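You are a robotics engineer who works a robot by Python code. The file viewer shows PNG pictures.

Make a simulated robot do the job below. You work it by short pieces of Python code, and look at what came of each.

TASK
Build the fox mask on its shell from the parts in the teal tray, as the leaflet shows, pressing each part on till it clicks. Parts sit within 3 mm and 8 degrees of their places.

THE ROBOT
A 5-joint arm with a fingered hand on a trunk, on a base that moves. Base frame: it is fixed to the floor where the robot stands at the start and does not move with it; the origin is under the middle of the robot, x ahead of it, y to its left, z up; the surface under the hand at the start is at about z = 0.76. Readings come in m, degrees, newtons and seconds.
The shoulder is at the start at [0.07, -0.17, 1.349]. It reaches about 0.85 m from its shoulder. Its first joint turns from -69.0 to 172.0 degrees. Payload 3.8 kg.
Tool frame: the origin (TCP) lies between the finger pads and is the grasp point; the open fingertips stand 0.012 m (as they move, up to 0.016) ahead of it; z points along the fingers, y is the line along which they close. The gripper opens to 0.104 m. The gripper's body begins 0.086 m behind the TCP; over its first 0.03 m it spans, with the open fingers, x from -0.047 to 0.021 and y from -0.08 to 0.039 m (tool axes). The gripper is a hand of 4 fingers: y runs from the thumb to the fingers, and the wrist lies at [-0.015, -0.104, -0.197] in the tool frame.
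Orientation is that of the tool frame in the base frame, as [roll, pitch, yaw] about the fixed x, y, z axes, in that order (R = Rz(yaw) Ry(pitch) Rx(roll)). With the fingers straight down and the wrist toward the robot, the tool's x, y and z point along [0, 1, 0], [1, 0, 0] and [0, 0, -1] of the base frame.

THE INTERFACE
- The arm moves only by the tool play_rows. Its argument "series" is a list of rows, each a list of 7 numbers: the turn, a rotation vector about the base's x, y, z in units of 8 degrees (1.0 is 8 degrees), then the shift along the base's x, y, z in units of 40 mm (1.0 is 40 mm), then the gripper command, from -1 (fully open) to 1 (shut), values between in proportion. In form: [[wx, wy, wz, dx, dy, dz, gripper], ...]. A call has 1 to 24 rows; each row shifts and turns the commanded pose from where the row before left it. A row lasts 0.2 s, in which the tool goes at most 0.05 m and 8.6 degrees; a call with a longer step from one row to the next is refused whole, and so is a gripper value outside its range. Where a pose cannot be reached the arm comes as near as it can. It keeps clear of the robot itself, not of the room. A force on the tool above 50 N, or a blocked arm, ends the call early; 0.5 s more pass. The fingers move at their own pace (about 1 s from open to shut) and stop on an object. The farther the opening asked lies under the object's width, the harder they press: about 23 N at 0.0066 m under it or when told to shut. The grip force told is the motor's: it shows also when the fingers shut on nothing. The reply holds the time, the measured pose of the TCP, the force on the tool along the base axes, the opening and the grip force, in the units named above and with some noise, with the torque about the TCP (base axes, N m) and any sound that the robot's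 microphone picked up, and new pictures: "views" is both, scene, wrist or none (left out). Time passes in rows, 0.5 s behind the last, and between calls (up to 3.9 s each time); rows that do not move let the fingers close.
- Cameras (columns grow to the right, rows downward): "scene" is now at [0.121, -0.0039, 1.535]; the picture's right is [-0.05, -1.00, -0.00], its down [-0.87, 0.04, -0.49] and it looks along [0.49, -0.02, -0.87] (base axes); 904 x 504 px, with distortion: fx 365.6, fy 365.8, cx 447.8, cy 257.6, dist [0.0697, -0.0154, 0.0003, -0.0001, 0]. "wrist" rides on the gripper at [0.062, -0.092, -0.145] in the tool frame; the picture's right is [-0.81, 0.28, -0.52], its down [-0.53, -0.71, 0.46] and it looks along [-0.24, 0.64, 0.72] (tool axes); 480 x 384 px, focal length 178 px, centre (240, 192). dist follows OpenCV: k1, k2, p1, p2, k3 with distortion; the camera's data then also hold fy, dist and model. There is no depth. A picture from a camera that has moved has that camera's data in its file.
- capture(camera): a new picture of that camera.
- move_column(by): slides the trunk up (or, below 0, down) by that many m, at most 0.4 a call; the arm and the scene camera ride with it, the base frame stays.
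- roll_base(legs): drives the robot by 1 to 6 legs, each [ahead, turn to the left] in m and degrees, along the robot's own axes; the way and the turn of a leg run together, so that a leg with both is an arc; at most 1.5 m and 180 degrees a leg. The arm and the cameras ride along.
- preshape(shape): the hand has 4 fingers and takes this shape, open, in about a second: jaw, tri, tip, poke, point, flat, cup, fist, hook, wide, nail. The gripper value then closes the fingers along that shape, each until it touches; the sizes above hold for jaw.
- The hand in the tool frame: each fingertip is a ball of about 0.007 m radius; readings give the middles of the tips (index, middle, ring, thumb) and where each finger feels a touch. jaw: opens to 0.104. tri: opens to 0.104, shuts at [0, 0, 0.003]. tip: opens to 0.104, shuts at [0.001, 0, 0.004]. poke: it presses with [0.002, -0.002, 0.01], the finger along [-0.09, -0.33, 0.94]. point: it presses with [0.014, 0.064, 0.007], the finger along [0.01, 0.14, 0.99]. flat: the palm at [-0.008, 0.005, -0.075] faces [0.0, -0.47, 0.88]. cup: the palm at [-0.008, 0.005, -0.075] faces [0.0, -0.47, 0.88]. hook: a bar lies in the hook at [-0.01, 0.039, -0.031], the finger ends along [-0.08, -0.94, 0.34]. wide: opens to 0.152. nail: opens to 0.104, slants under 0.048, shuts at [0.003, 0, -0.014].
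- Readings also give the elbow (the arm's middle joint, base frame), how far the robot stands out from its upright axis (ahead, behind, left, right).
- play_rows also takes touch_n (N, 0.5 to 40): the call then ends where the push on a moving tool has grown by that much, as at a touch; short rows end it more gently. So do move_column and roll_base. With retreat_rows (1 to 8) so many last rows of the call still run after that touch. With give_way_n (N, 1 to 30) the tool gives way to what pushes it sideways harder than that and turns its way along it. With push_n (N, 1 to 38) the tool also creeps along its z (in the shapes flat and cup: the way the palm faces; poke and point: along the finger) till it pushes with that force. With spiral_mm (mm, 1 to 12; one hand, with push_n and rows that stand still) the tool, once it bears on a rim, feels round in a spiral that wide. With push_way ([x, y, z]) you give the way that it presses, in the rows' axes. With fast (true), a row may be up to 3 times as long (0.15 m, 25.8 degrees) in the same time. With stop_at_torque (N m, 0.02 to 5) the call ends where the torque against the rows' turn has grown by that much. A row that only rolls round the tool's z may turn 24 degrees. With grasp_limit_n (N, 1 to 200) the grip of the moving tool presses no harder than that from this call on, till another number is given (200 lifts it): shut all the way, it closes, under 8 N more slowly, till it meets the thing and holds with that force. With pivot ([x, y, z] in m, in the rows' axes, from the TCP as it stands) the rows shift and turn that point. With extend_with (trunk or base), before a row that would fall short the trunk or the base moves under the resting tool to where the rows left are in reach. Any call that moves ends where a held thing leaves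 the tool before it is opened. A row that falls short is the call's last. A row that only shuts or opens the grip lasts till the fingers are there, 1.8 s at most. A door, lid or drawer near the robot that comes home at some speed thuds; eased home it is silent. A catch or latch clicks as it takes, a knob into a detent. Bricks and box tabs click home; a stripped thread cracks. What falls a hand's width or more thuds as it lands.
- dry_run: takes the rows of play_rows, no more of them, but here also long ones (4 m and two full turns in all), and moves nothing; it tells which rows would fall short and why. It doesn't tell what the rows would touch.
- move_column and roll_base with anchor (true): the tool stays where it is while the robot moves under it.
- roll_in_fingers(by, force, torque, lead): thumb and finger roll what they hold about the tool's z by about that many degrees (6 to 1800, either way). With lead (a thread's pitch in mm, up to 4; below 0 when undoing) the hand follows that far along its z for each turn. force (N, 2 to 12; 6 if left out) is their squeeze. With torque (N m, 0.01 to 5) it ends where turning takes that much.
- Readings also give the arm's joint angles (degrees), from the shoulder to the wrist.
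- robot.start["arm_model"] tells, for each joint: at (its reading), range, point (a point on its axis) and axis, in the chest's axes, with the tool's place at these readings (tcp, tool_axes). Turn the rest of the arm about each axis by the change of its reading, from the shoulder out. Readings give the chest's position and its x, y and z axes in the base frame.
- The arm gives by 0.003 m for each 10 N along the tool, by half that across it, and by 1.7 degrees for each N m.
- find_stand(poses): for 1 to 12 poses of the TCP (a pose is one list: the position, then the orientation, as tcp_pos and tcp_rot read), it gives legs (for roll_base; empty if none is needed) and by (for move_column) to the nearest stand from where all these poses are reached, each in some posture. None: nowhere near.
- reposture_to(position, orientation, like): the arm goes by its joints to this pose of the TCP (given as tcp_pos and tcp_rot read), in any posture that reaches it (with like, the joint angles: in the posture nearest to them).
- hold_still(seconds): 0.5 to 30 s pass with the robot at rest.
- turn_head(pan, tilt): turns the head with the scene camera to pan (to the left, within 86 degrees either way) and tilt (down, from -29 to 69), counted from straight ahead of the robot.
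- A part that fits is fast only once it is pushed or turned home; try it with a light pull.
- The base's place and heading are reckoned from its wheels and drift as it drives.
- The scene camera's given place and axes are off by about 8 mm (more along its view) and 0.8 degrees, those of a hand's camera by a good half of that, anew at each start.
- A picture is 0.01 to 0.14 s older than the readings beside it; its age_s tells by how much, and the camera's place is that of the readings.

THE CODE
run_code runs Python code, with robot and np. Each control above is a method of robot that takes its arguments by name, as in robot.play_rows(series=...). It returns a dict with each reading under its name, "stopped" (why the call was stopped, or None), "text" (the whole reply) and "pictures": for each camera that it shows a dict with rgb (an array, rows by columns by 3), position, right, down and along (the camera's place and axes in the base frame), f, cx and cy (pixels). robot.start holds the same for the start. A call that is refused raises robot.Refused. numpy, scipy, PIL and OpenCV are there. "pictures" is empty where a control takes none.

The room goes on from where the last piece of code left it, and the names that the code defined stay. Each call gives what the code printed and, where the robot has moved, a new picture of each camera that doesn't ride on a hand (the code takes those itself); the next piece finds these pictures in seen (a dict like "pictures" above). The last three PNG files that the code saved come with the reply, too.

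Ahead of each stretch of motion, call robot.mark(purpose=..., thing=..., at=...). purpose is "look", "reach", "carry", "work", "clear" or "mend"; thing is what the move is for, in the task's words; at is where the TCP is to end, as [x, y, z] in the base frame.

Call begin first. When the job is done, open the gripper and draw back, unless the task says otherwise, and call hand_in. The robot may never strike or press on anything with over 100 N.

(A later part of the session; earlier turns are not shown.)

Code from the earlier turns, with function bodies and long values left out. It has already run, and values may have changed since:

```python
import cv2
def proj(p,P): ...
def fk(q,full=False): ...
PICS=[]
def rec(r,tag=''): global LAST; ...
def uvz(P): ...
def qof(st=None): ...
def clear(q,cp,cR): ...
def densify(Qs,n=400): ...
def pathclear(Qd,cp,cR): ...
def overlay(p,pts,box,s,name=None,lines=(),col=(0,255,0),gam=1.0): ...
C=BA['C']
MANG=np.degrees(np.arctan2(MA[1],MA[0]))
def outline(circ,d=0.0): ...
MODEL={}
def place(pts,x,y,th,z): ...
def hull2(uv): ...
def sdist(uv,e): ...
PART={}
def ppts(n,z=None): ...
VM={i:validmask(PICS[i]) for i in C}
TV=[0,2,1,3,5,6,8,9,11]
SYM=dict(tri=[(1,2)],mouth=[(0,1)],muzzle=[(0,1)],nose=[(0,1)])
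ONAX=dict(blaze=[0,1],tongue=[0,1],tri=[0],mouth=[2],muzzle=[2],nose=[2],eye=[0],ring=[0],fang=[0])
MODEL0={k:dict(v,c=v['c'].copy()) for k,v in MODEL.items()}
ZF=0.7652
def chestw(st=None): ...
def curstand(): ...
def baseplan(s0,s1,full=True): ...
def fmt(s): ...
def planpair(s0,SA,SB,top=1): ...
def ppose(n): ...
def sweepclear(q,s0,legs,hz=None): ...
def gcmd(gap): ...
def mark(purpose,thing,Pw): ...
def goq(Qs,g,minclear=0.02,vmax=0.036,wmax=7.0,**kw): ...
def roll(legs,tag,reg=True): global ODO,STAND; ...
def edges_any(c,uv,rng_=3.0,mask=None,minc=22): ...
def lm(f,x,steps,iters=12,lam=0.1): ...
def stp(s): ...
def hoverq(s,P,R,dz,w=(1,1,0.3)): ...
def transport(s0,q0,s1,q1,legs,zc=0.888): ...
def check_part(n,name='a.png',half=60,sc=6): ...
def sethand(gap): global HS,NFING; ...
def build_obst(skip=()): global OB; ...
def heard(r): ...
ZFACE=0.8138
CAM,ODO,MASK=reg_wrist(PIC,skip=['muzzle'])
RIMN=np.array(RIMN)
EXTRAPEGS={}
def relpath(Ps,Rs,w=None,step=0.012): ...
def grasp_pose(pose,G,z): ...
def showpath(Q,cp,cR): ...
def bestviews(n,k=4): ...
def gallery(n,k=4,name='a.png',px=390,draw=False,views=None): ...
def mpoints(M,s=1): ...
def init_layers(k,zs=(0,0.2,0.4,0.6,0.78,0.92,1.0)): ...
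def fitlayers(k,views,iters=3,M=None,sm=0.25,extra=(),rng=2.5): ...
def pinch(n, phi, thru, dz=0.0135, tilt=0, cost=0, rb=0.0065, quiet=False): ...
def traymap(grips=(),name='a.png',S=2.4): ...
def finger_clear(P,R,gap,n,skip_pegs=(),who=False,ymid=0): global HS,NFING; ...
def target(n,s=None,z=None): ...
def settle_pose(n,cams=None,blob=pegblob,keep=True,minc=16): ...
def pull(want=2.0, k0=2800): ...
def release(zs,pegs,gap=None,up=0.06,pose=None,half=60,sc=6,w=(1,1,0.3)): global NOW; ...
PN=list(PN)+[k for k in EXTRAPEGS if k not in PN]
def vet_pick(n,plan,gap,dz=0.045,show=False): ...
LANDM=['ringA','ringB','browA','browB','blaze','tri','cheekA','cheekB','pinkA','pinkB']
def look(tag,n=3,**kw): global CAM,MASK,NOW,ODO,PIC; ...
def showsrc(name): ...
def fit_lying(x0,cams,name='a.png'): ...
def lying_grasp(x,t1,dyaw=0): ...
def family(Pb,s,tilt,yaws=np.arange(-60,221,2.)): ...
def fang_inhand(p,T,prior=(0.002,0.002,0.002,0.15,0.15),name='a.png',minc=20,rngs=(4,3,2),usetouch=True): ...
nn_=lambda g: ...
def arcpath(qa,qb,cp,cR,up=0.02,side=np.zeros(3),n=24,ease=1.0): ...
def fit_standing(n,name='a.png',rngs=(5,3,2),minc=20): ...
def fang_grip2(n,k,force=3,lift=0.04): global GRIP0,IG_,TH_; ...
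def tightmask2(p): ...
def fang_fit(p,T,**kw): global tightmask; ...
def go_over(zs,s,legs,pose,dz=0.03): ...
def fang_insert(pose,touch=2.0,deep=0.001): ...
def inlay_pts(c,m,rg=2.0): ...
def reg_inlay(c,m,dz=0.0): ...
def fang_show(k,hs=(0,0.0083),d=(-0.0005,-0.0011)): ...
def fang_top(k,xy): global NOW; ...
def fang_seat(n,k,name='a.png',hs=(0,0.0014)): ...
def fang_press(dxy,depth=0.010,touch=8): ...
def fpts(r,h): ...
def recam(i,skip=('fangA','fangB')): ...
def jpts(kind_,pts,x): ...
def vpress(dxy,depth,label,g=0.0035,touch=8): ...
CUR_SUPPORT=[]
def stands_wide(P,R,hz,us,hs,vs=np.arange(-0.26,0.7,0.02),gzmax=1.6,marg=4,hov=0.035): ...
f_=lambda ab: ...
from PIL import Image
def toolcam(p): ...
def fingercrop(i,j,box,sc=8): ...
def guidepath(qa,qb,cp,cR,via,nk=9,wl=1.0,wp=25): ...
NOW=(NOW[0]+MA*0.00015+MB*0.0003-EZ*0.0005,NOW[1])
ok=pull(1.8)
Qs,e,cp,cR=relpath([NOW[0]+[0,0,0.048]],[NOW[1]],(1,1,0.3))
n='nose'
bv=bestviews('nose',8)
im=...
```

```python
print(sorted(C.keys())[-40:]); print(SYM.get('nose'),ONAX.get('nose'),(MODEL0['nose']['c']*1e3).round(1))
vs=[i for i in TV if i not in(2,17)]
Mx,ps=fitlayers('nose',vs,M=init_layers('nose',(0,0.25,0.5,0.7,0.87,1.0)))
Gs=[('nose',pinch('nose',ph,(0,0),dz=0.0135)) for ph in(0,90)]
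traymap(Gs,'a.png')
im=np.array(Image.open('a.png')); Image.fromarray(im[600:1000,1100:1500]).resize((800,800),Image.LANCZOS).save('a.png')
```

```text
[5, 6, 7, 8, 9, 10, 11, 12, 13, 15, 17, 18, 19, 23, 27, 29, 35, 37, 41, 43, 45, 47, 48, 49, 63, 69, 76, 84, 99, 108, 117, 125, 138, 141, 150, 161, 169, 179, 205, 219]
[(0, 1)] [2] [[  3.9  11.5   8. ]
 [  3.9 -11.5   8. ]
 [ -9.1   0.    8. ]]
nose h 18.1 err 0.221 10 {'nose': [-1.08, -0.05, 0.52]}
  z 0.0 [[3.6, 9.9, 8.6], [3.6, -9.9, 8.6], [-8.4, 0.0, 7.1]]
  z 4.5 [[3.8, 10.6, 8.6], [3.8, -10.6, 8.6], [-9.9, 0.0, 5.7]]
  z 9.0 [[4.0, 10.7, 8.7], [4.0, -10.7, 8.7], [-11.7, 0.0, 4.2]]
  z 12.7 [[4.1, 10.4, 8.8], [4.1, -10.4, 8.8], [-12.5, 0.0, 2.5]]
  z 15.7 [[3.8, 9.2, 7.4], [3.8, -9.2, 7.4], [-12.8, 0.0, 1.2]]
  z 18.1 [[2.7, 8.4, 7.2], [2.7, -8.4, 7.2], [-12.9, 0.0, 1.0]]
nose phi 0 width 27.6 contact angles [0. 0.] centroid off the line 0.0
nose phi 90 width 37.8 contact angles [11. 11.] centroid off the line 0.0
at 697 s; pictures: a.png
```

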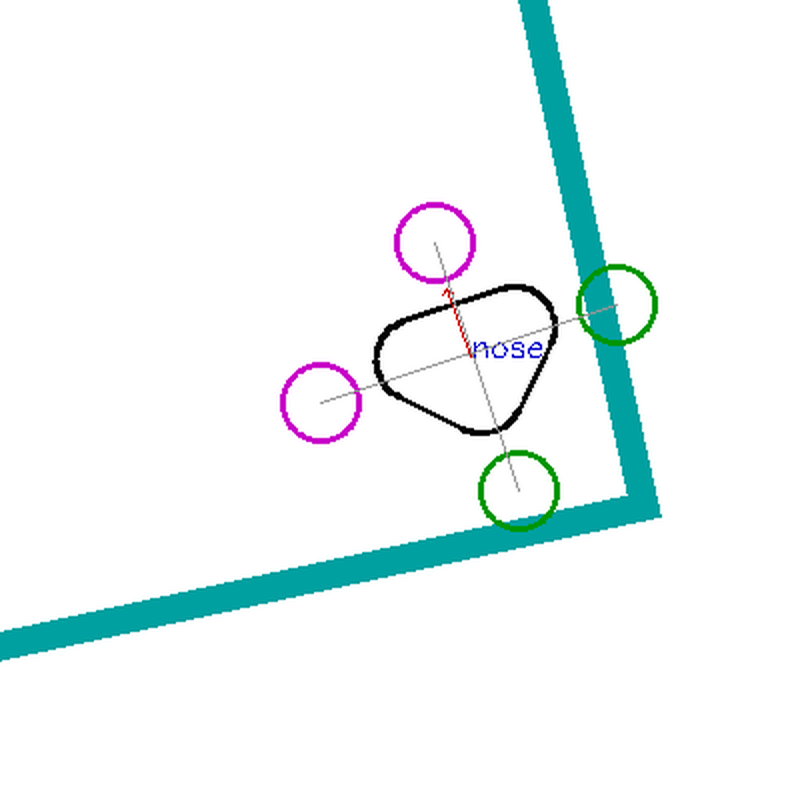

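```python
print(RIMN.round(4)); O=place(np.c_[outline(MODEL['nose']['c']),np.zeros(len(outline(MODEL['nose']['c'])))],*ppose('nose'),0)
print('outline to rim centre lines mm',(-(O[:,:2]@RIMN[:,:2].T-RIMN[:,2]).max(0)*1e3).round(1))
CUR_SUPPORT=['muzzle']
for ph,thru in((0,(0,0)),(180,(0,0)),(8,(-0.0076,0.0005)),(45,(-0.0076,0)),(225,(-0.0076,0)),(55,(0.0025,0.0112)),(235,(0.0025,0.0112)),(60,(0.0015,0.0112)),(240,(0.0015,0.0112))):
    G=pinch('nose',ph,thru,dz=0.0135); P,R=grasp_pose(ppose('nose'),G,ZF)
    print('     ',[(g1,np.round(finger_clear(P,R,G['w']+g1,'nose',who=True)[0]*1e3,1),finger_clear(P,R,G['w']+g1,'nose',who=True)[2]) for g1 in(0.0,0.006,0.01)],'yaw pick %.0f place %.0f'%(np.degrees(PART['nose']['th'])%360+ph+90,MANG+ph+90))
c=C[29]; X=ppts('nose'); u=proj(c,X.mean(0)).astype(int)
ims=[]
for i in (29,205,84,1):
    c=C[i]; u=proj(c,X.mean(0)).astype(int); h=50 if i==29 else 36; box=(max(u[0]-h,0),max(u[1]-h,0),u[0]+h,u[1]+h)
    im=overlay(dict(c,rgb=PICS[i]['rgb']),[],box,8,gam=0.6); ims.append(cv2.resize(im,(600,600)))
Image.fromarray(np.vstack([np.hstack(ims[:2]),np.hstack(ims[2:])])).save('a.png')
```

```text
[[ 0.9948 -0.1018  0.7594]
 [-0.1003 -0.995   0.2355]
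 [-0.9946  0.1034 -0.3837]
 [ 0.0967  0.9953  0.2751]]
outline to rim centre lines mm [325.4  10.   21.9 463.8]
nose phi 0 width 27.6 contact angles [0. 0.] centroid off the line 0.0
      [(0.0, np.float64(-0.5), 2), (0.006, np.float64(-3.2), 2), (0.01, np.float64(-4.9), 2)] yaw pick 90 place 72
nose phi 180 width 27.6 contact angles [ 0. -0.] centroid off the line -0.0
      [(0.0, np.float64(2.8), 3), (0.006, np.float64(1.1), 3), (0.01, np.float64(-0.8), 0)] yaw pick 270 place 252
nose phi 8 width 28.0 contact angles [-8.  0.] centroid off the line -1.6
      [(0.0, np.float64(-0.0), 2), (0.006, np.float64(-2.7), 2), (0.01, np.float64(-4.4), 2)] yaw pick 98 place 80
nose phi 45 width 32.1 contact angles [0. 0.] centroid off the line -5.4
      [(0.0, np.float64(0.7), 2), (0.006, np.float64(-1.5), 2), (0.01, np.float64(-3.0), 2)] yaw pick 135 place 117
nose phi 225 width 32.1 contact angles [-0. -0.] centroid off the line 5.4
      [(0.0, np.float64(3.5), 3), (0.006, np.float64(2.0), 3), (0.01, np.float64(1.2), 3)] yaw pick 315 place 297
nose phi 55 width 32.5 contact angles [ 1. 10.] centroid off the line -4.4
      [(0.0, np.float64(-2.3), 2), (0.006, np.float64(-4.6), 2), (0.01, np.float64(-5.8), 2)] yaw pick 145 place 127
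nose phi 235 width 32.5 contact angles [-10.  -1.] centroid off the line 4.4
      [(0.0, np.float64(1.6), 3), (0.006, np.float64(0.1), 0), (0.01, np.float64(-1.7), 0)] yaw pick 325 place 307
nose phi 60 width 32.7 contact angles [ 8. 15.] centroid off the line -4.3
      [(0.0, np.float64(-3.4), 2), (0.006, np.float64(-5.6), 2), (0.01, np.float64(-6.3), 2)] yaw pick 150 place 132
nose phi 240 width 32.7 contact angles [-15.  -8.] centroid off the line 4.3
      [(0.0, np.float64(1.0), 3), (0.006, np.float64(-1.3), 0), (0.01, np.float64(-3.1), 0)] yaw pick 330 place 312
at 697 s; pictures: a.png
```

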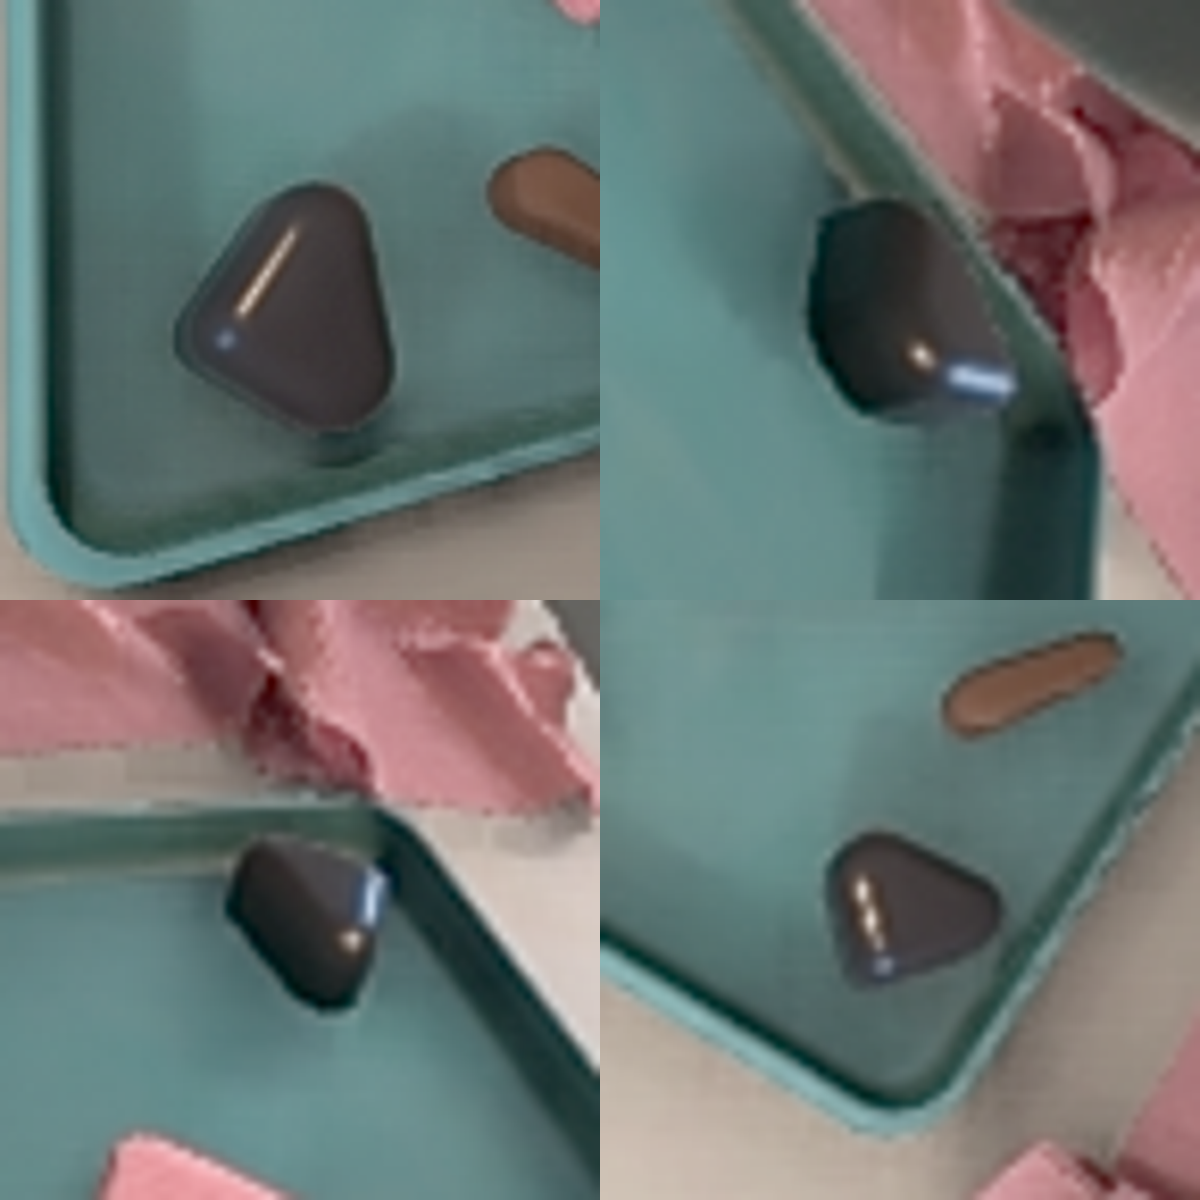

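```python
showsrc('grasp_pose'); showsrc('target')
ZN=ZFACE+MODEL['muzzle']['h']; s0=curstand(); print(fmt(dict(s0,gz=0,gxy=0)))
import time as _t; t0=_t.time(); RESN=[]
for ph,thru in((0,(0,0)),(180,(0,0)),(225,(-0.0076,0))):
  for tilt in (-10,0,10):
    G=pinch('nose',ph,thru,dz=0.0135,tilt=tilt,quiet=True); P1,R1=grasp_pose(ppose('nose'),G,ZF); P2,R2=grasp_pose(target('nose'),G,ZN); SA=[];SB=[]
    for hz in (1.44,):
        SA+=stands_wide(P1,R1,hz,np.arange(-0.10,0.02,0.02),np.arange(-30,110,3.),vs=np.arange(-0.4,0.7,0.02)); SB+=stands_wide(P2,R2,hz,np.arange(-0.10,0.06,0.02),np.arange(-30,110,3.))
    print(ph,tilt,len(SA),len(SB),end=' ')
    if SA and SB:
        for c,a,b,l1,l2 in planpair(s0,SA,SB,1): RESN.append((c,G,a,b,l1,l2)); print(round(c,2),fmt(a),np.round(l1,2).tolist(),'\n        ',fmt(b),np.round(l2,2).tolist())
    else: print()
print(_t.time()-t0)
```

```text
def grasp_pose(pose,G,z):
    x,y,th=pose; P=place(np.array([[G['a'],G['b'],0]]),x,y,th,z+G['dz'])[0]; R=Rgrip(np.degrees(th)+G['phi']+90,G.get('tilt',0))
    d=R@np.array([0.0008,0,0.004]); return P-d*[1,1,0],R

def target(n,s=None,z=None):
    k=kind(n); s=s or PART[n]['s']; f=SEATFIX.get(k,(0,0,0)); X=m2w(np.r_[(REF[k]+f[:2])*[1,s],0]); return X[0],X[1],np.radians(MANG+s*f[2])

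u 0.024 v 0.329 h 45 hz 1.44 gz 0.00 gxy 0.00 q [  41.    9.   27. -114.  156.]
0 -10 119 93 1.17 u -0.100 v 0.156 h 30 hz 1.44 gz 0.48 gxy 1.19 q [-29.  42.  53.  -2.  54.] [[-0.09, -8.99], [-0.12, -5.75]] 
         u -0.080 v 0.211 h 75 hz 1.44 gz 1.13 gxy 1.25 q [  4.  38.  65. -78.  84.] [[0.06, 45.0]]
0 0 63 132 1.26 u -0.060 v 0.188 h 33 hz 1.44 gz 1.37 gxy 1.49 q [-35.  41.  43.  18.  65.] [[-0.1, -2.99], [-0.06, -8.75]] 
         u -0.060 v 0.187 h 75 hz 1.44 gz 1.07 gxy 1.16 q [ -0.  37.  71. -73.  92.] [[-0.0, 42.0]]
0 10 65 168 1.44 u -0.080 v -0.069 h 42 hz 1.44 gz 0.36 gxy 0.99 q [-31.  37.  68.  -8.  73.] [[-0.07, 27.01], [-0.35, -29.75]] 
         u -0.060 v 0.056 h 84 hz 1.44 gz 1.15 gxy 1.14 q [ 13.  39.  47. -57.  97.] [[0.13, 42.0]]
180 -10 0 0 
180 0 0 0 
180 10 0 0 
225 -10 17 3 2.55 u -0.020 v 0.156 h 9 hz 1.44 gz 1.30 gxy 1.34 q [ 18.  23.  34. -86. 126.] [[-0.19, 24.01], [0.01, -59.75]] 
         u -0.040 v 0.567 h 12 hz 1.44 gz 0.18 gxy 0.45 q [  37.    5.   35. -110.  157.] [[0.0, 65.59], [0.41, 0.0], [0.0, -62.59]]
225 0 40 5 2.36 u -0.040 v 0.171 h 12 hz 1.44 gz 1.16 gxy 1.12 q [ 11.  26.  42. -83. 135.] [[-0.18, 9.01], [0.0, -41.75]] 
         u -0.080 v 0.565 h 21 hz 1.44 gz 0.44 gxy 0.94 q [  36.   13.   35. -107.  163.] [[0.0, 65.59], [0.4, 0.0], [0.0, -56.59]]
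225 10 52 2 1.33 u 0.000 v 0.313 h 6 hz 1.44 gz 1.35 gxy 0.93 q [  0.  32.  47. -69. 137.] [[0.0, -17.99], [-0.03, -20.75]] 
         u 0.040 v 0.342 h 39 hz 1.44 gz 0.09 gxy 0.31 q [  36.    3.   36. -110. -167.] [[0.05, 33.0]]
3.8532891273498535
at 697 s; pictures: none, as the robot has not moved
```

```python
def rimline(j,off,z,c0,half=0.04):
    nn=RIMN[j,:2]; t=np.array([-nn[1],nn[0]]); p=c0-nn*(c0@nn-RIMN[j,2]-off); return np.c_[p+np.linspace(-half,half,12)[:,None]*t,np.full(12,z)]
c0=np.array(ppose('nose')[:2]); ims=[]
for i in (29,205,84,1):
    c=C[i]; u=proj(c,np.r_[c0,ZF+0.008]).astype(int); h=50 if i==29 else 36; box=(max(u[0]-h,0),max(u[1]-h,0),u[0]+h,u[1]+h); sc=8
    im=overlay(dict(c,rgb=PICS[i]['rgb']),[],box,sc,gam=0.6).copy()
    for j in (1,2):
        for off,z,col in((-0.002,0.78,(255,0,0)),(0.002,0.78,(255,255,0)),(-0.002,ZF,(0,0,255))):
            for a in proj(c,rimline(j,off,z,c0)): cv2.circle(im,tuple(np.round((a-box[:2]+.5)*sc).astype(int).tolist()),2,col,-1)
    ims.append(cv2.resize(im,(700,700)))
Image.fromarray(np.vstack([np.hstack(ims[:2]),np.hstack(ims[2:])])).save('a.png')
```

```text
at 697 s; pictures: a.png
```

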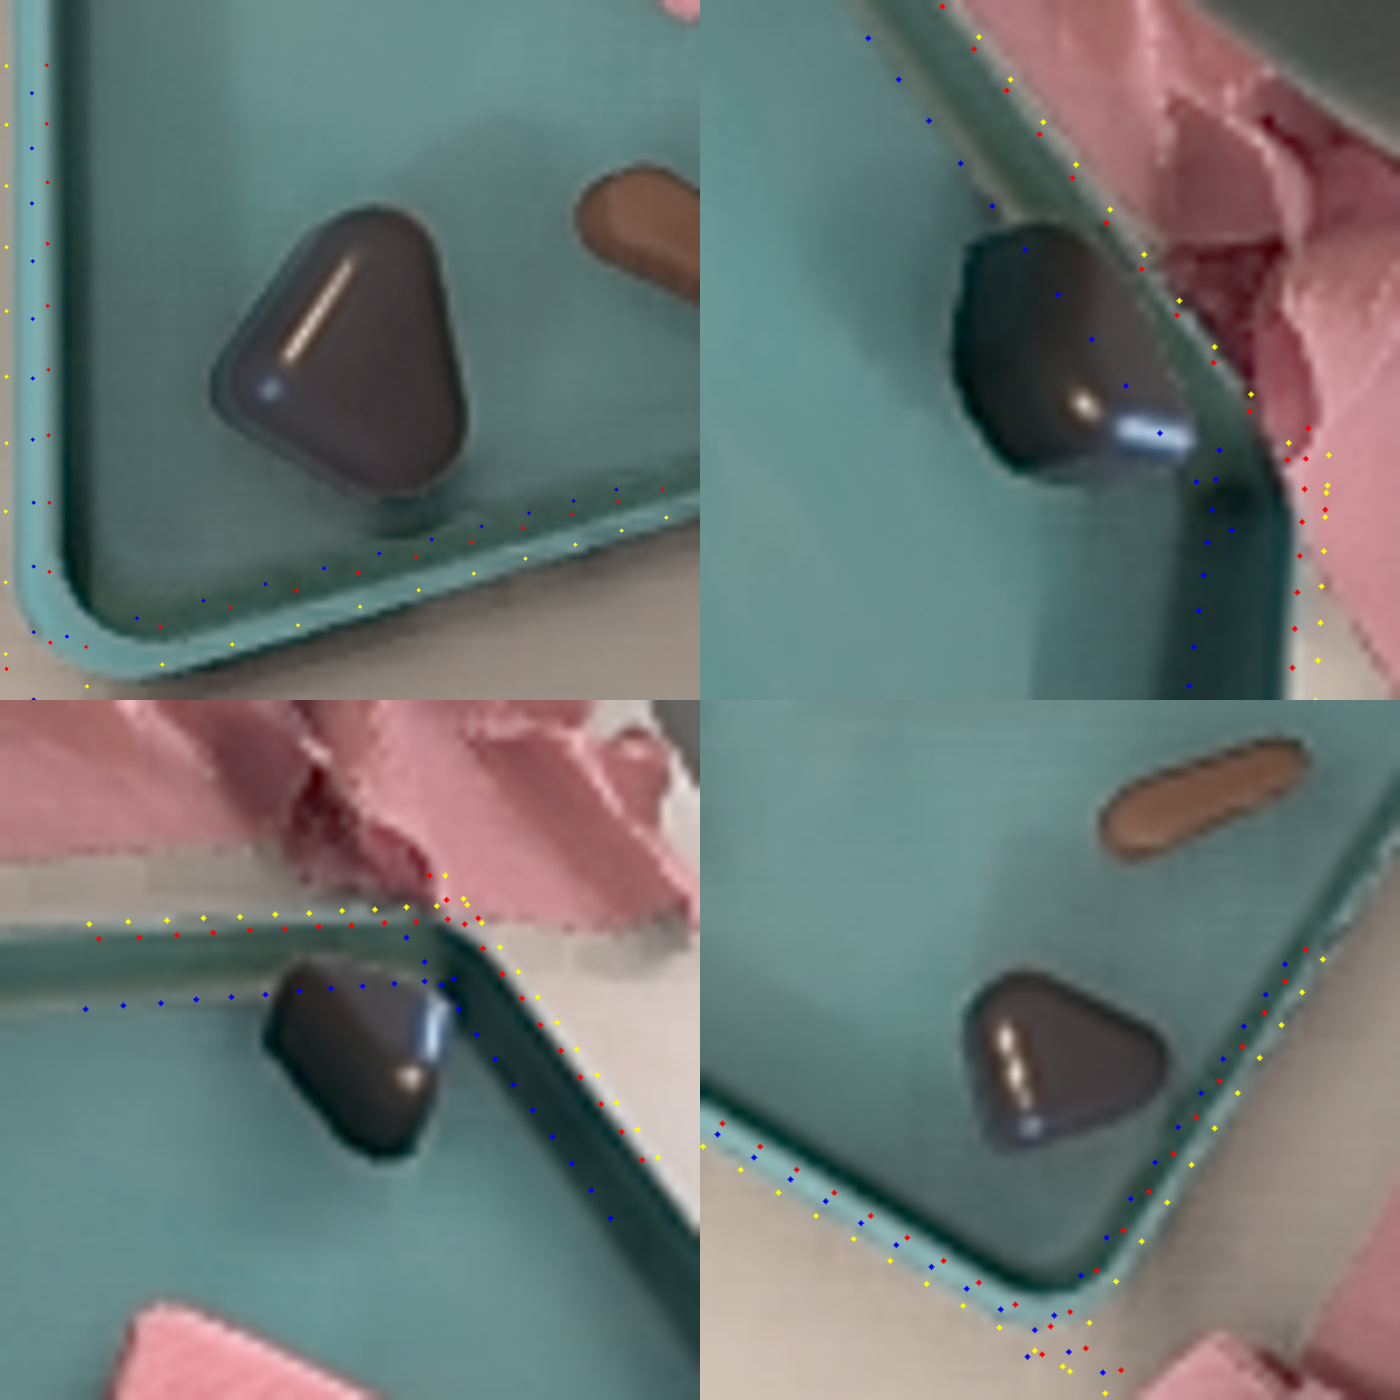

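```python
RIMN_OLD=RIMN.copy(); RIMN[2,2]-=0.0005; RIMN[1,2]+=0.0022   # finger_clear takes 3 mm as half the rim: near the nose the inner edges lie 3.5 and 0.8 mm inside the old centre lines
RESN=[]
for ph in (36,40,45):
  for tilt in (-12,-6,0,6):
    G=pinch('nose',ph,(-0.00225,0.0054),dz=0.0135,tilt=tilt,quiet=tilt!=0); P1,R1=grasp_pose(ppose('nose'),G,ZF); P2,R2=grasp_pose(target('nose'),G,ZN); SA=[];SB=[]
    if tilt==0: print('     room',[(g1,np.round(finger_clear(P1,R1,G['w']+g1,'nose')*1e3,1)) for g1 in(0.0,0.006,0.01)])
    for hz in (1.44,):
        SA+=stands_wide(P1,R1,hz,np.arange(-0.10,0.02,0.02),np.arange(0,110,3.),vs=np.arange(-0.4,0.7,0.02)); SB+=stands_wide(P2,R2,hz,np.arange(-0.10,0.06,0.02),np.arange(0,110,3.))
    print(ph,tilt,len(SA),len(SB),end=' ')
    if SA and SB:
        for c,a,b,l1,l2 in planpair(s0,SA,SB,1): RESN.append((c,G,a,b,l1,l2)); print(round(c,2),fmt(a),np.round(l1,2).tolist(),'\n        ',fmt(b),np.round(l2,2).tolist())
    else: print()
```

```text
36 -12 78 189 1.31 u -0.060 v 0.117 h 39 hz 1.44 gz 1.44 gxy 1.20 q [-39.  40.  51.  22.  34.] [[-0.18, 12.01], [-0.05, -17.75]] 
         u -0.060 v 0.126 h 78 hz 1.44 gz 0.96 gxy 0.98 q [  6.  37.  62. -57.  55.] [[0.01, 39.0]]
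36 -6 66 240 1.24 u -0.100 v -0.003 h 51 hz 1.44 gz 1.29 gxy 1.21 q [-39.  41.  52.  17.  47.] [[-0.13, 9.01], [-0.23, -2.75]] 
         u -0.080 v 0.101 h 72 hz 1.44 gz 0.78 gxy 0.98 q [ 19.  32.  49. -48.  47.] [[0.11, 21.0]]
nose phi 36 width 31.9 contact angles [-6.  6.] centroid off the line -5.7
     room [(0.0, np.float64(3.4)), (0.006, np.float64(1.4)), (0.01, np.float64(-0.0))]
36 0 54 277 1.29 u -0.060 v -0.078 h 54 hz 1.44 gz 1.03 gxy 0.97 q [-41.  39.  64.   9.  52.] [[-0.25, 27.01], [-0.17, -17.75]] 
         u -0.040 v 0.065 h 72 hz 1.44 gz 0.67 gxy 0.98 q [ 21.  29.  49. -47.  49.] [[0.14, 18.0]]
36 6 51 278 1.29 u -0.040 v -0.086 h 57 hz 1.44 gz 1.20 gxy 0.90 q [-43.  38.  62.  15.  58.] [[-0.2, 30.01], [-0.22, -17.75]] 
         u -0.020 v 0.039 h 69 hz 1.44 gz 0.54 gxy 0.97 q [ 26.  24.  44. -41.  48.] [[0.13, 12.0]]
40 -12 71 205 1.3 u -0.100 v -0.029 h 48 hz 1.44 gz 0.93 gxy 1.10 q [-36.  40.  60.   7.  37.] [[-0.29, 15.01], [-0.1, -11.75]] 
         u -0.080 v 0.088 h 78 hz 1.44 gz 0.94 gxy 0.99 q [ 17.  36.  47. -48.  46.] [[0.12, 30.0]]
40 -6 55 257 1.25 u -0.080 v -0.018 h 51 hz 1.44 gz 1.23 gxy 1.08 q [-41.  40.  57.  15.  44.] [[-0.21, 18.01], [-0.15, -11.75]] 
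         u -0.060 v 0.090 h 72 hz 1.44 gz 0.72 gxy 0.97 q [ 18.  31.  52. -48.  44.] [[0.11, 21.0]]
nose phi 40 width 32.0 contact angles [-2.  2.] centroid off the line -5.6
     room [(0.0, np.float64(3.9)), (0.006, np.float64(2.2)), (0.01, np.float64(0.8))]
40 0 55 287 1.29 u -0.060 v -0.095 h 57 hz 1.44 gz 1.10 gxy 0.97 q [-42.  39.  63.  11.  52.] [[-0.17, 24.01], [-0.27, -11.75]] 
         u -0.040 v 0.058 h 69 hz 1.44 gz 0.59 gxy 0.97 q [ 26.  26.  45. -43.  41.] [[0.15, 12.0]]
40 6 49 242 1.27 u -0.020 v -0.066 h 57 hz 1.44 gz 1.29 gxy 0.80 q [-46.  37.  62.  19.  54.] [[-0.13, 33.01], [-0.27, -20.75]] 
         u 0.000 v 0.048 h 66 hz 1.44 gz 0.44 gxy 0.99 q [ 25.  21.  50. -43.  42.] [[0.12, 9.0]]
45 -12 63 237 1.28 u -0.100 v -0.041 h 51 hz 1.44 gz 1.08 gxy 1.11 q [-38.  40.  58.  11.  36.] [[-0.27, 15.01], [-0.12, -8.75]] 
         u -0.080 v 0.087 h 75 hz 1.44 gz 0.83 gxy 0.96 q [ 19.  34.  46. -45.  38.] [[0.13, 24.0]]
45 -6 58 279 1.22 u -0.080 v -0.019 h 54 hz 1.44 gz 1.42 gxy 1.11 q [-42.  40.  53.  21.  42.] [[-0.14, 15.01], [-0.23, -5.75]] 
         u -0.060 v 0.077 h 69 hz 1.44 gz 0.63 gxy 0.97 q [ 24.  28.  45. -44.  34.] [[0.1, 15.0]]
nose phi 45 width 32.1 contact angles [0. 0.] centroid off the line -5.4
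     room [(0.0, np.float64(2.8)), (0.006, np.float64(0.6)), (0.01, np.float64(-0.9))]
45 0 56 263 1.26 u -0.040 v -0.072 h 57 hz 1.44 gz 1.25 gxy 0.88 q [-45.  39.  63.  16.  47.] [[-0.21, 30.01], [-0.19, -17.75]] 
         u -0.020 v 0.058 h 66 hz 1.44 gz 0.48 gxy 0.99 q [ 26.  22.  47. -43.  34.] [[0.13, 9.0]]
45 6 42 195 1.22 u -0.020 v -0.038 h 60 hz 1.44 gz 1.52 gxy 0.83 q [-47.  36.  54.  30.  51.] [[-0.12, 30.01], [-0.25, -14.75]] 
         u 0.000 v 0.061 h 57 hz 1.44 gz 0.27 gxy 1.00 q [ 30.  13.  45. -40.  29.] [[0.1, -3.0]]
at 697 s; pictures: none, as the robot has not moved
```

```python
PN+=[k for k in('muzzle0','muzzle1') if k not in PN]
for pl_ in RESN:
    c_,G,a,b,l1,l2=pl_
    if G['phi']!=40 or G['tilt'] not in(0,-6): continue
    print('=== tilt',G['tilt']); 
    try: print(vet_pick('nose',pl_,G['w']+0.007,dz=0.04))
    except Exception as e: print('fail',repr(e))
    P1,R1=grasp_pose(ppose('nose'),G,ZF); P2,R2=grasp_pose(target('nose'),G,ZN)
    print([hoverq(a,P1,R1,z)[1].round(1).tolist() for z in(0.02,0.04)],[hoverq(b,P2,R2,z)[1].round(1).tolist() for z in(0.02,0.04)])
    TR=transport(curstand(),qof(),a,hoverq(a,P1,R1,0.04)[0],l1)
    if TR:
        if TR['A']: showpath(list(densify([qof()]+TR['A'],17)),*chestw())
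        print('  roll')
        if TR['B']: showpath(list(densify([TR['qc']]+TR['B'],17)),*stp(a))
```

```text
=== tilt -6
carry q [-63.  68.  88.   2.  73.] sweep 0.09 knots 6 1 len [160.  26.] legs [[-0.21, 18.01], [-0.15, -11.75]] | u -0.080 v -0.018 h 51 hz 1.44 gz 1.23 gxy 1.08 q [-41.  40.  57.  15.  44.]
{'table': 0.027, 'shell': 0.048, 'parts': 0.009, 'shelf': 0.037, 'leaf': 0.107, 'wall': 0.217}
False
[[0.1, 0.8, 3.6], [0.1, 1.7, 8.1]] [[-0.2, -0.4, -1.7], [-0.3, -0.7, -3.5]]
    [0.464 0.585 0.895] lean 13 {'parts': 9}
    [0.56  0.44  0.887] lean 18 {'shell': 47, 'parts': 33}
    [0.611 0.364 0.887] lean 13 {}
    [0.648 0.302 0.891] lean 11 {}
    [0.671 0.277 0.889] lean 10 {'shelf': 46}
    [0.688 0.237 0.886] lean 11 {'shelf': 41}
    [0.687 0.229 0.887] lean 8 {'shelf': 37}
    [0.647 0.234 0.888] lean 7 {'shelf': 44}
    [0.543 0.237 0.886] lean 10 {}
    [0.543 0.237 0.886] lean 10 {}
  roll
    [ 0.445 -0.054  0.886] lean 10 {}
    [ 0.452 -0.061  0.88 ] lean 9 {}
    [ 0.457 -0.068  0.873] lean 7 {}
    [ 0.46  -0.075  0.866] lean 6 {}
    [ 0.462 -0.083  0.858] lean 5 {}
    [ 0.462 -0.089  0.849] lean 5 {}
    [ 0.461 -0.096  0.839] lean 4 {'table': 46, 'parts': 49}
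    [ 0.457 -0.102  0.829] lean 4 {'table': 37, 'parts': 39}
    [ 0.452 -0.107  0.819] lean 5 {'table': 27, 'parts': 27}
    [ 0.452 -0.107  0.819] lean 5 {'table': 27, 'parts': 27}
=== tilt 0
carry q [-57.  66.  89. -16.  95.] sweep 0.069 knots 6 1 len [140.  41.] legs [[-0.17, 24.01], [-0.27, -11.75]] | u -0.060 v -0.095 h 57 hz 1.44 gz 1.10 gxy 0.97 q [-42.  39.  63.  11.  52.]
{'table': 0.026, 'shell': 0.048, 'parts': 0.009, 'shelf': 0.038, 'leaf': 0.108, 'wall': 0.213}
False
[[-0.0, 0.7, 3.3], [-0.1, 1.5, 7.4]] [[-0.1, -0.2, -1.4], [-0.2, -0.4, -2.7]]
    [0.464 0.585 0.895] lean 13 {'parts': 9}
    [0.556 0.445 0.888] lean 17 {'shell': 47, 'parts': 32}
    [0.603 0.378 0.886] lean 12 {}
    [0.637 0.312 0.889] lean 12 {}
    [0.669 0.276 0.888] lean 12 {}
    [0.692 0.239 0.887] lean 13 {'shelf': 44}
    [0.697 0.231 0.888] lean 9 {'shelf': 39}
    [0.67  0.236 0.888] lean 3 {'shelf': 39}
    [0.592 0.247 0.886] lean 7 {}
    [0.592 0.247 0.886] lean 7 {}
  roll
    [ 0.513 -0.055  0.887] lean 7 {}
    [ 0.508 -0.063  0.878] lean 7 {}
    [ 0.502 -0.071  0.87 ] lean 7 {}
    [ 0.496 -0.078  0.861] lean 7 {}
    [ 0.489 -0.085  0.853] lean 6 {}
    [ 0.481 -0.091  0.844] lean 5 {'table': 50}
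    [ 0.472 -0.097  0.835] lean 4 {'table': 42, 'parts': 46}
    [ 0.463 -0.103  0.827] lean 3 {'table': 34, 'parts': 37}
    [ 0.452 -0.107  0.819] lean 2 {'table': 26, 'parts': 27}
    [ 0.452 -0.107  0.819] lean 2 {'table': 26, 'parts': 27}
at 697 s; pictures: none, as the robot has not moved
```

```python
plan=[p_ for p_ in RESN if p_[1]['phi']==40 and p_[1]['tilt']==-6][0]; c_,G,a_,b_,l1,l2=plan
n='nose'; gap=G['w']+0.007; sethand(0.06); build_obst(); P,R=grasp_pose(ppose(n),G,ZF); s0=curstand(); cp0,cR0=chestw(); q0=qof()
q1=hoverq(a_,P,R,0.046)[0]; print(np.degrees(q1).round(),uvz(cR0@fk(q1)[0]+cp0)); print('sweep',sweepclear(q1,s0,l1))
K=guidepath(q0,q1,cp0,cR0,[(0.515,0.51,0.908),(0.59,0.37,0.885),(0.60,0.25,0.85)],nk=11,wl=0.5)
print(np.degrees(K).round()); Qd=list(densify([q0]+K,41)); showpath(Qd,cp0,cR0); print(pathclear(Qd[2:],cp0,cR0),[round(clear(q,cp0,cR0)['parts']*1e3) for q in Qd[:10]])
```

```text
[-51.  49.  68.  17.  47.] [0.5436 0.1829 0.8243]
sweep {'table': 0.032, 'shell': 0.233, 'parts': 0.033, 'shelf': 0.149, 'leaf': 0.194, 'wall': 0.361}
[[  30.   14.   51. -113.  143.]
 [  18.   18.   71. -113.  132.]
 [   7.   23.   85. -110.  122.]
 [  -3.   28.   94. -102.  113.]
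 [ -12.   33.   97.  -91.  105.]
 [ -20.   38.   98.  -77.   97.]
 [ -28.   44.   96.  -63.   90.]
 [ -36.   49.   92.  -47.   82.]
 [ -42.   52.   87.  -31.   74.]
 [ -46.   53.   81.  -15.   66.]
 [ -49.   52.   75.    1.   56.]
 [ -51.   49.   68.   17.   47.]]
    [0.464 0.585 0.895] lean 13 {'parts': 7}
    [0.521 0.579 0.9  ] lean 9 {'parts': 32}
    [0.537 0.527 0.907] lean 10 {'parts': 43}
    [0.549 0.459 0.905] lean 7 {}
    [0.578 0.397 0.892] lean 2 {}
    [0.6   0.339 0.876] lean 4 {}
    [0.607 0.28  0.859] lean 9 {}
    [0.588 0.228 0.841] lean 9 {'table': 47}
    [0.544 0.183 0.824] lean 5 {'table': 32}
    [0.544 0.183 0.824] lean 5 {'table': 32}
{'table': 0.032, 'shell': 0.06, 'parts': 0.014, 'shelf': 0.082, 'leaf': 0.11, 'wall': 0.29} [7, 10, 14, 15, 23, 32, 38, 39, 40, 41]
at 697 s; pictures: none, as the robot has not moved
```

```python
CUR=dict(n=n,G=G,gap=gap,label='nose',place=b_); CUR_SUPPORT=['muzzle']; mark('reach','nose',P)
r=goq(K,gcmd(gap),minclear=0.005,vmax=0.036); assert not r['stopped']; print(heard(r),r['finger_gap'])
c1,l1=baseplan(curstand(),a_); sethand(gap); sw=sweepclear(qof(),curstand(),l1); print(l1,sw); assert min(sw.values())>0.025
r,p=roll(l1,'nose_pick'); assert not r['stopped']
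look('nose_hover',6); C[PIC['id']]=CAM; VM[PIC['id']]=MASK; TV.append(PIC['id']); check_part(n,half=50,sc=9)
print(curstand(),((NOW[0]-P)*1e3).round(1))
Image.fromarray(PIC['rgb']).resize((1200,960),Image.LANCZOS).save('b.png')
```

```text
err mm [ 0.4  1.9 -0.4] deg [ 0.19  0.23 -0.02] dq [-0.2  0.1  0.5 -0.3  0.4] rows 27 
 0.0374
[[-0.21182647447628095, 18.01], [-0.15207556864658026, -11.747495133046808]] {'table': 0.033, 'shell': 0.241, 'parts': 0.033, 'shelf': 0.149, 'leaf': 0.204, 'wall': 0.362}
scene reg n 127 e 0.05 shift mm -0.6 4.1 deg -0.21 | stand u -0.078 v -0.017 h 51.1
reg 230 x [ 1.45  1.6   0.04  0.   -0.   -0.  ] parts 1 leaf 0 pegs 0 res [0.17]
pose in this picture vs model mm,deg [-0.02 -0.   -0.42] err 0.17 62
{'u': np.float64(-0.07673116615377586), 'v': np.float64(-0.01585175904919933), 'h': np.float64(51.09776455925447), 'hz': np.float64(1.4395), 'q': array([-0.8901,  0.8587,  1.1921,  0.2862,  0.8273])} [ 2.7  1.7 46.6]
at 706 s; pictures: scene, a.png, b.png
```

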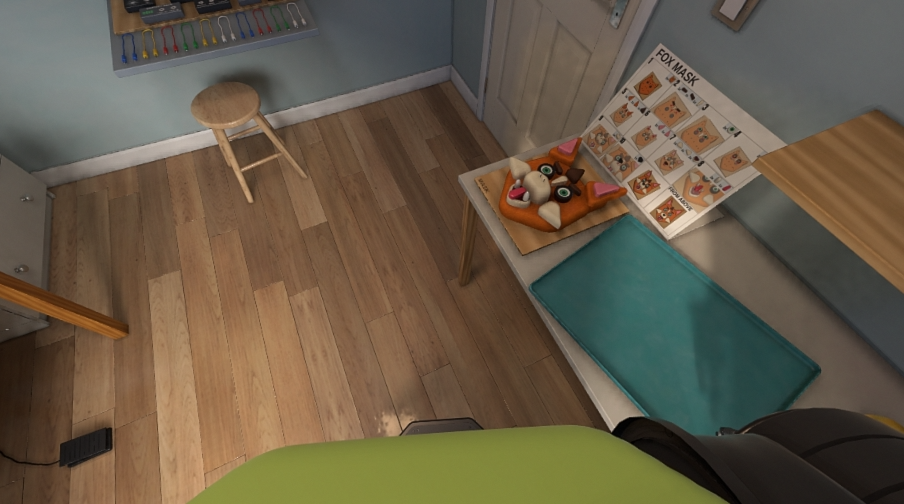

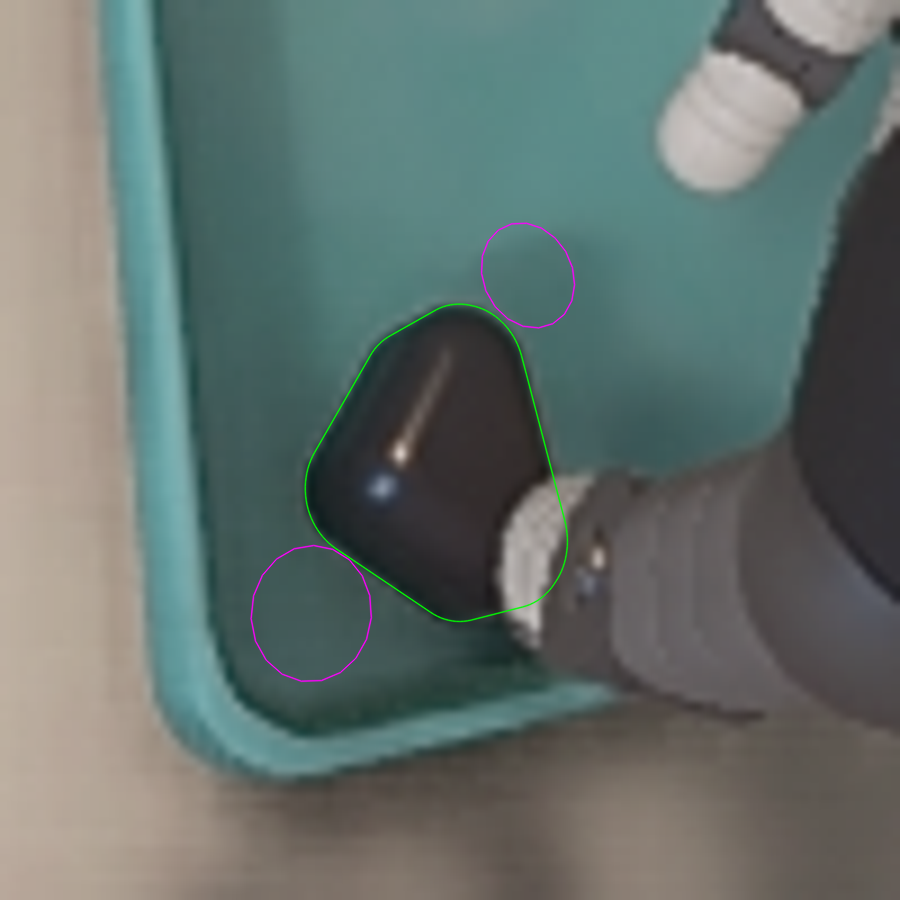

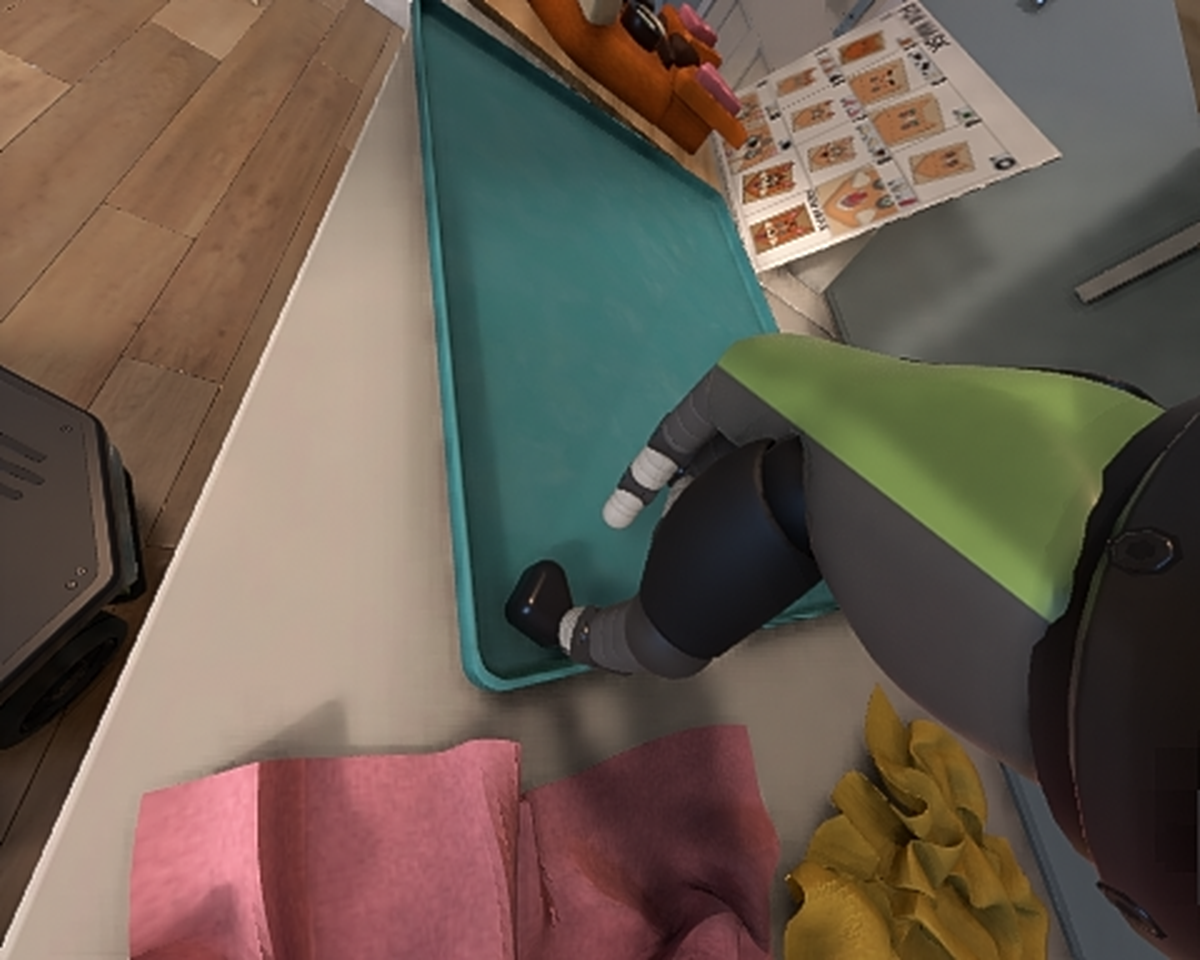

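```python
showsrc('mpoints'); showsrc('edges_teal')
views=[29,230,205,84,1,0]; 
def nosemodel(x):
    # x: base circle a,b,r ; apex a,r ; h ; edge radius ; draft   (mm)
    a,b,r,aa,ra,h,re,dr=x[:8]; zs=np.r_[0,h-re,h-re+re*np.sin(np.radians([22,45,68,90]))]; ins=np.r_[0,0,re*(1-np.cos(np.radians([22,45,68,90])))]+dr*zs/h
    L=np.array([[[a,b,r-i],[a,-b,r-i],[aa,0,ra-i]] for i in ins])*1e-3
    return dict(MODEL['nose'],c=L[0].copy(),L=L,zs=zs/h,h=h*1e-3)
p0=np.array(ppose('nose')); x=np.r_[3.1,10.8,8.4,-7.6,8.5,16.5,4,0.3,0,0,0,np.zeros(2*len(views))]; x0=x.copy()
def nx(x): return place(mpoints(nosemodel(x)),p0[0]+x[8]*1e-3,p0[1]+x[9]*1e-3,p0[2]+np.radians(x[10]),ZF)
for rg in (3,2,1.5):
    X=nx(x); E=[edges_any(dict(C[i],rgb=PICS[i]['rgb']),proj(C[i],X)+x[11+2*j:13+2*j],rg,VM[i],12) for j,i in enumerate(views)]
    def f(x,split=False):
        X=nx(x); r=[sdist(proj(C[i],X)+x[11+2*j:13+2*j],E[j]) for j,i in enumerate(views)]
        if split: return r
        r=np.concatenate(r)/0.25; r=np.sign(r)*np.sqrt(np.log1p(r*r))*0.6
        return np.r_[r,x[11:]/0.35,(x[:8]-x0[:8])/[1,1.5,1.5,1.5,1.5,3,2,1],(x[0]*2+x[3]-(3.1*2-7.6))/0.05]
    x,r,sd=lm(f,x,0.1,8)
print(x[:11].round(2),'\nsd',sd[:11].round(2),'\nshifts',x[11:].round(2),[(len(a),round(float(np.median(np.abs(a))),2)) for a in f(x,True)])
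XN=x.copy(); X=nx(x); ims=[]
for j,i in enumerate(views):
    c=dict(C[i],rgb=PICS[i]['rgb']); u=proj(c,X); m=u.mean(0).astype(int); h=int(np.ptp(u,axis=0).max()*0.7)+3; box=(m[0]-h,m[1]-h,m[0]+h,m[1]+h); sc=int(500/2/h)+1
    im=overlay(c,[],box,sc,gam=0.55).copy(); H=hull2(u+x[11+2*j:13+2*j])[0]; cv2.polylines(im,[np.round((H-box[:2]+.5)*sc-.5).astype(np.int32)],True,(0,255,0),1)
    for a in E[j]: cv2.circle(im,tuple(np.round((a-box[:2]+.5)*sc-.5).astype(int).tolist()),1,(255,0,0),-1)
    ims.append(cv2.resize(im,(500,500)))
Image.fromarray(np.vstack([np.hstack(ims[:3]),np.hstack(ims[3:])])).save('a.png')
```

```text
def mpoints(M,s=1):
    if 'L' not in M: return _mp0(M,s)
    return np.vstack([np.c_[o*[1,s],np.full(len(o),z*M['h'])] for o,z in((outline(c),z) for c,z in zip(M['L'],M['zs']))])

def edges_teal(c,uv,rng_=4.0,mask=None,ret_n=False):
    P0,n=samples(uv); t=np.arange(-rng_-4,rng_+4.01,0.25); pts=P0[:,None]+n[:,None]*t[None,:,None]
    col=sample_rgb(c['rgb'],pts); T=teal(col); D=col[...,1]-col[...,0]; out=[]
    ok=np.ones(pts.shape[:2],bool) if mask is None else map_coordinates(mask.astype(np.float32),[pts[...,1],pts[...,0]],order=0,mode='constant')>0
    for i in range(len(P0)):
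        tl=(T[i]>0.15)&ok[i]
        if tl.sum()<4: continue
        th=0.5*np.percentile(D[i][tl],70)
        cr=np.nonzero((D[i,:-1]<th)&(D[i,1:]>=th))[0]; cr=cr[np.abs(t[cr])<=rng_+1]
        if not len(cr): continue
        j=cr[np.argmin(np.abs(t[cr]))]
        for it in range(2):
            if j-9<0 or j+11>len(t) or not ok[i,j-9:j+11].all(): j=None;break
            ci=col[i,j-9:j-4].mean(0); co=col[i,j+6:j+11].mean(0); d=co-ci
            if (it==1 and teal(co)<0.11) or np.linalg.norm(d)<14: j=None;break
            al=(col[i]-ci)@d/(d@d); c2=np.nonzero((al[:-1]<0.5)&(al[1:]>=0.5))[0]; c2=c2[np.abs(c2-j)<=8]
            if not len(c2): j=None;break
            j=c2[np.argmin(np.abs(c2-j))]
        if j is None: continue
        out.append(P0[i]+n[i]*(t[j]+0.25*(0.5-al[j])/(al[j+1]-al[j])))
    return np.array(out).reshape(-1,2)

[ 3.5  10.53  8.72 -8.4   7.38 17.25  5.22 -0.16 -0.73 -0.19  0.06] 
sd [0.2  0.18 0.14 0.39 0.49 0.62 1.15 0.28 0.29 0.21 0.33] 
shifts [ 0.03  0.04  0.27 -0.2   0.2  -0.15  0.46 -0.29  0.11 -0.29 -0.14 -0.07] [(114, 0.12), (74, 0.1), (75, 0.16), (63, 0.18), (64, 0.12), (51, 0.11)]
at 706 s; pictures: a.png
```

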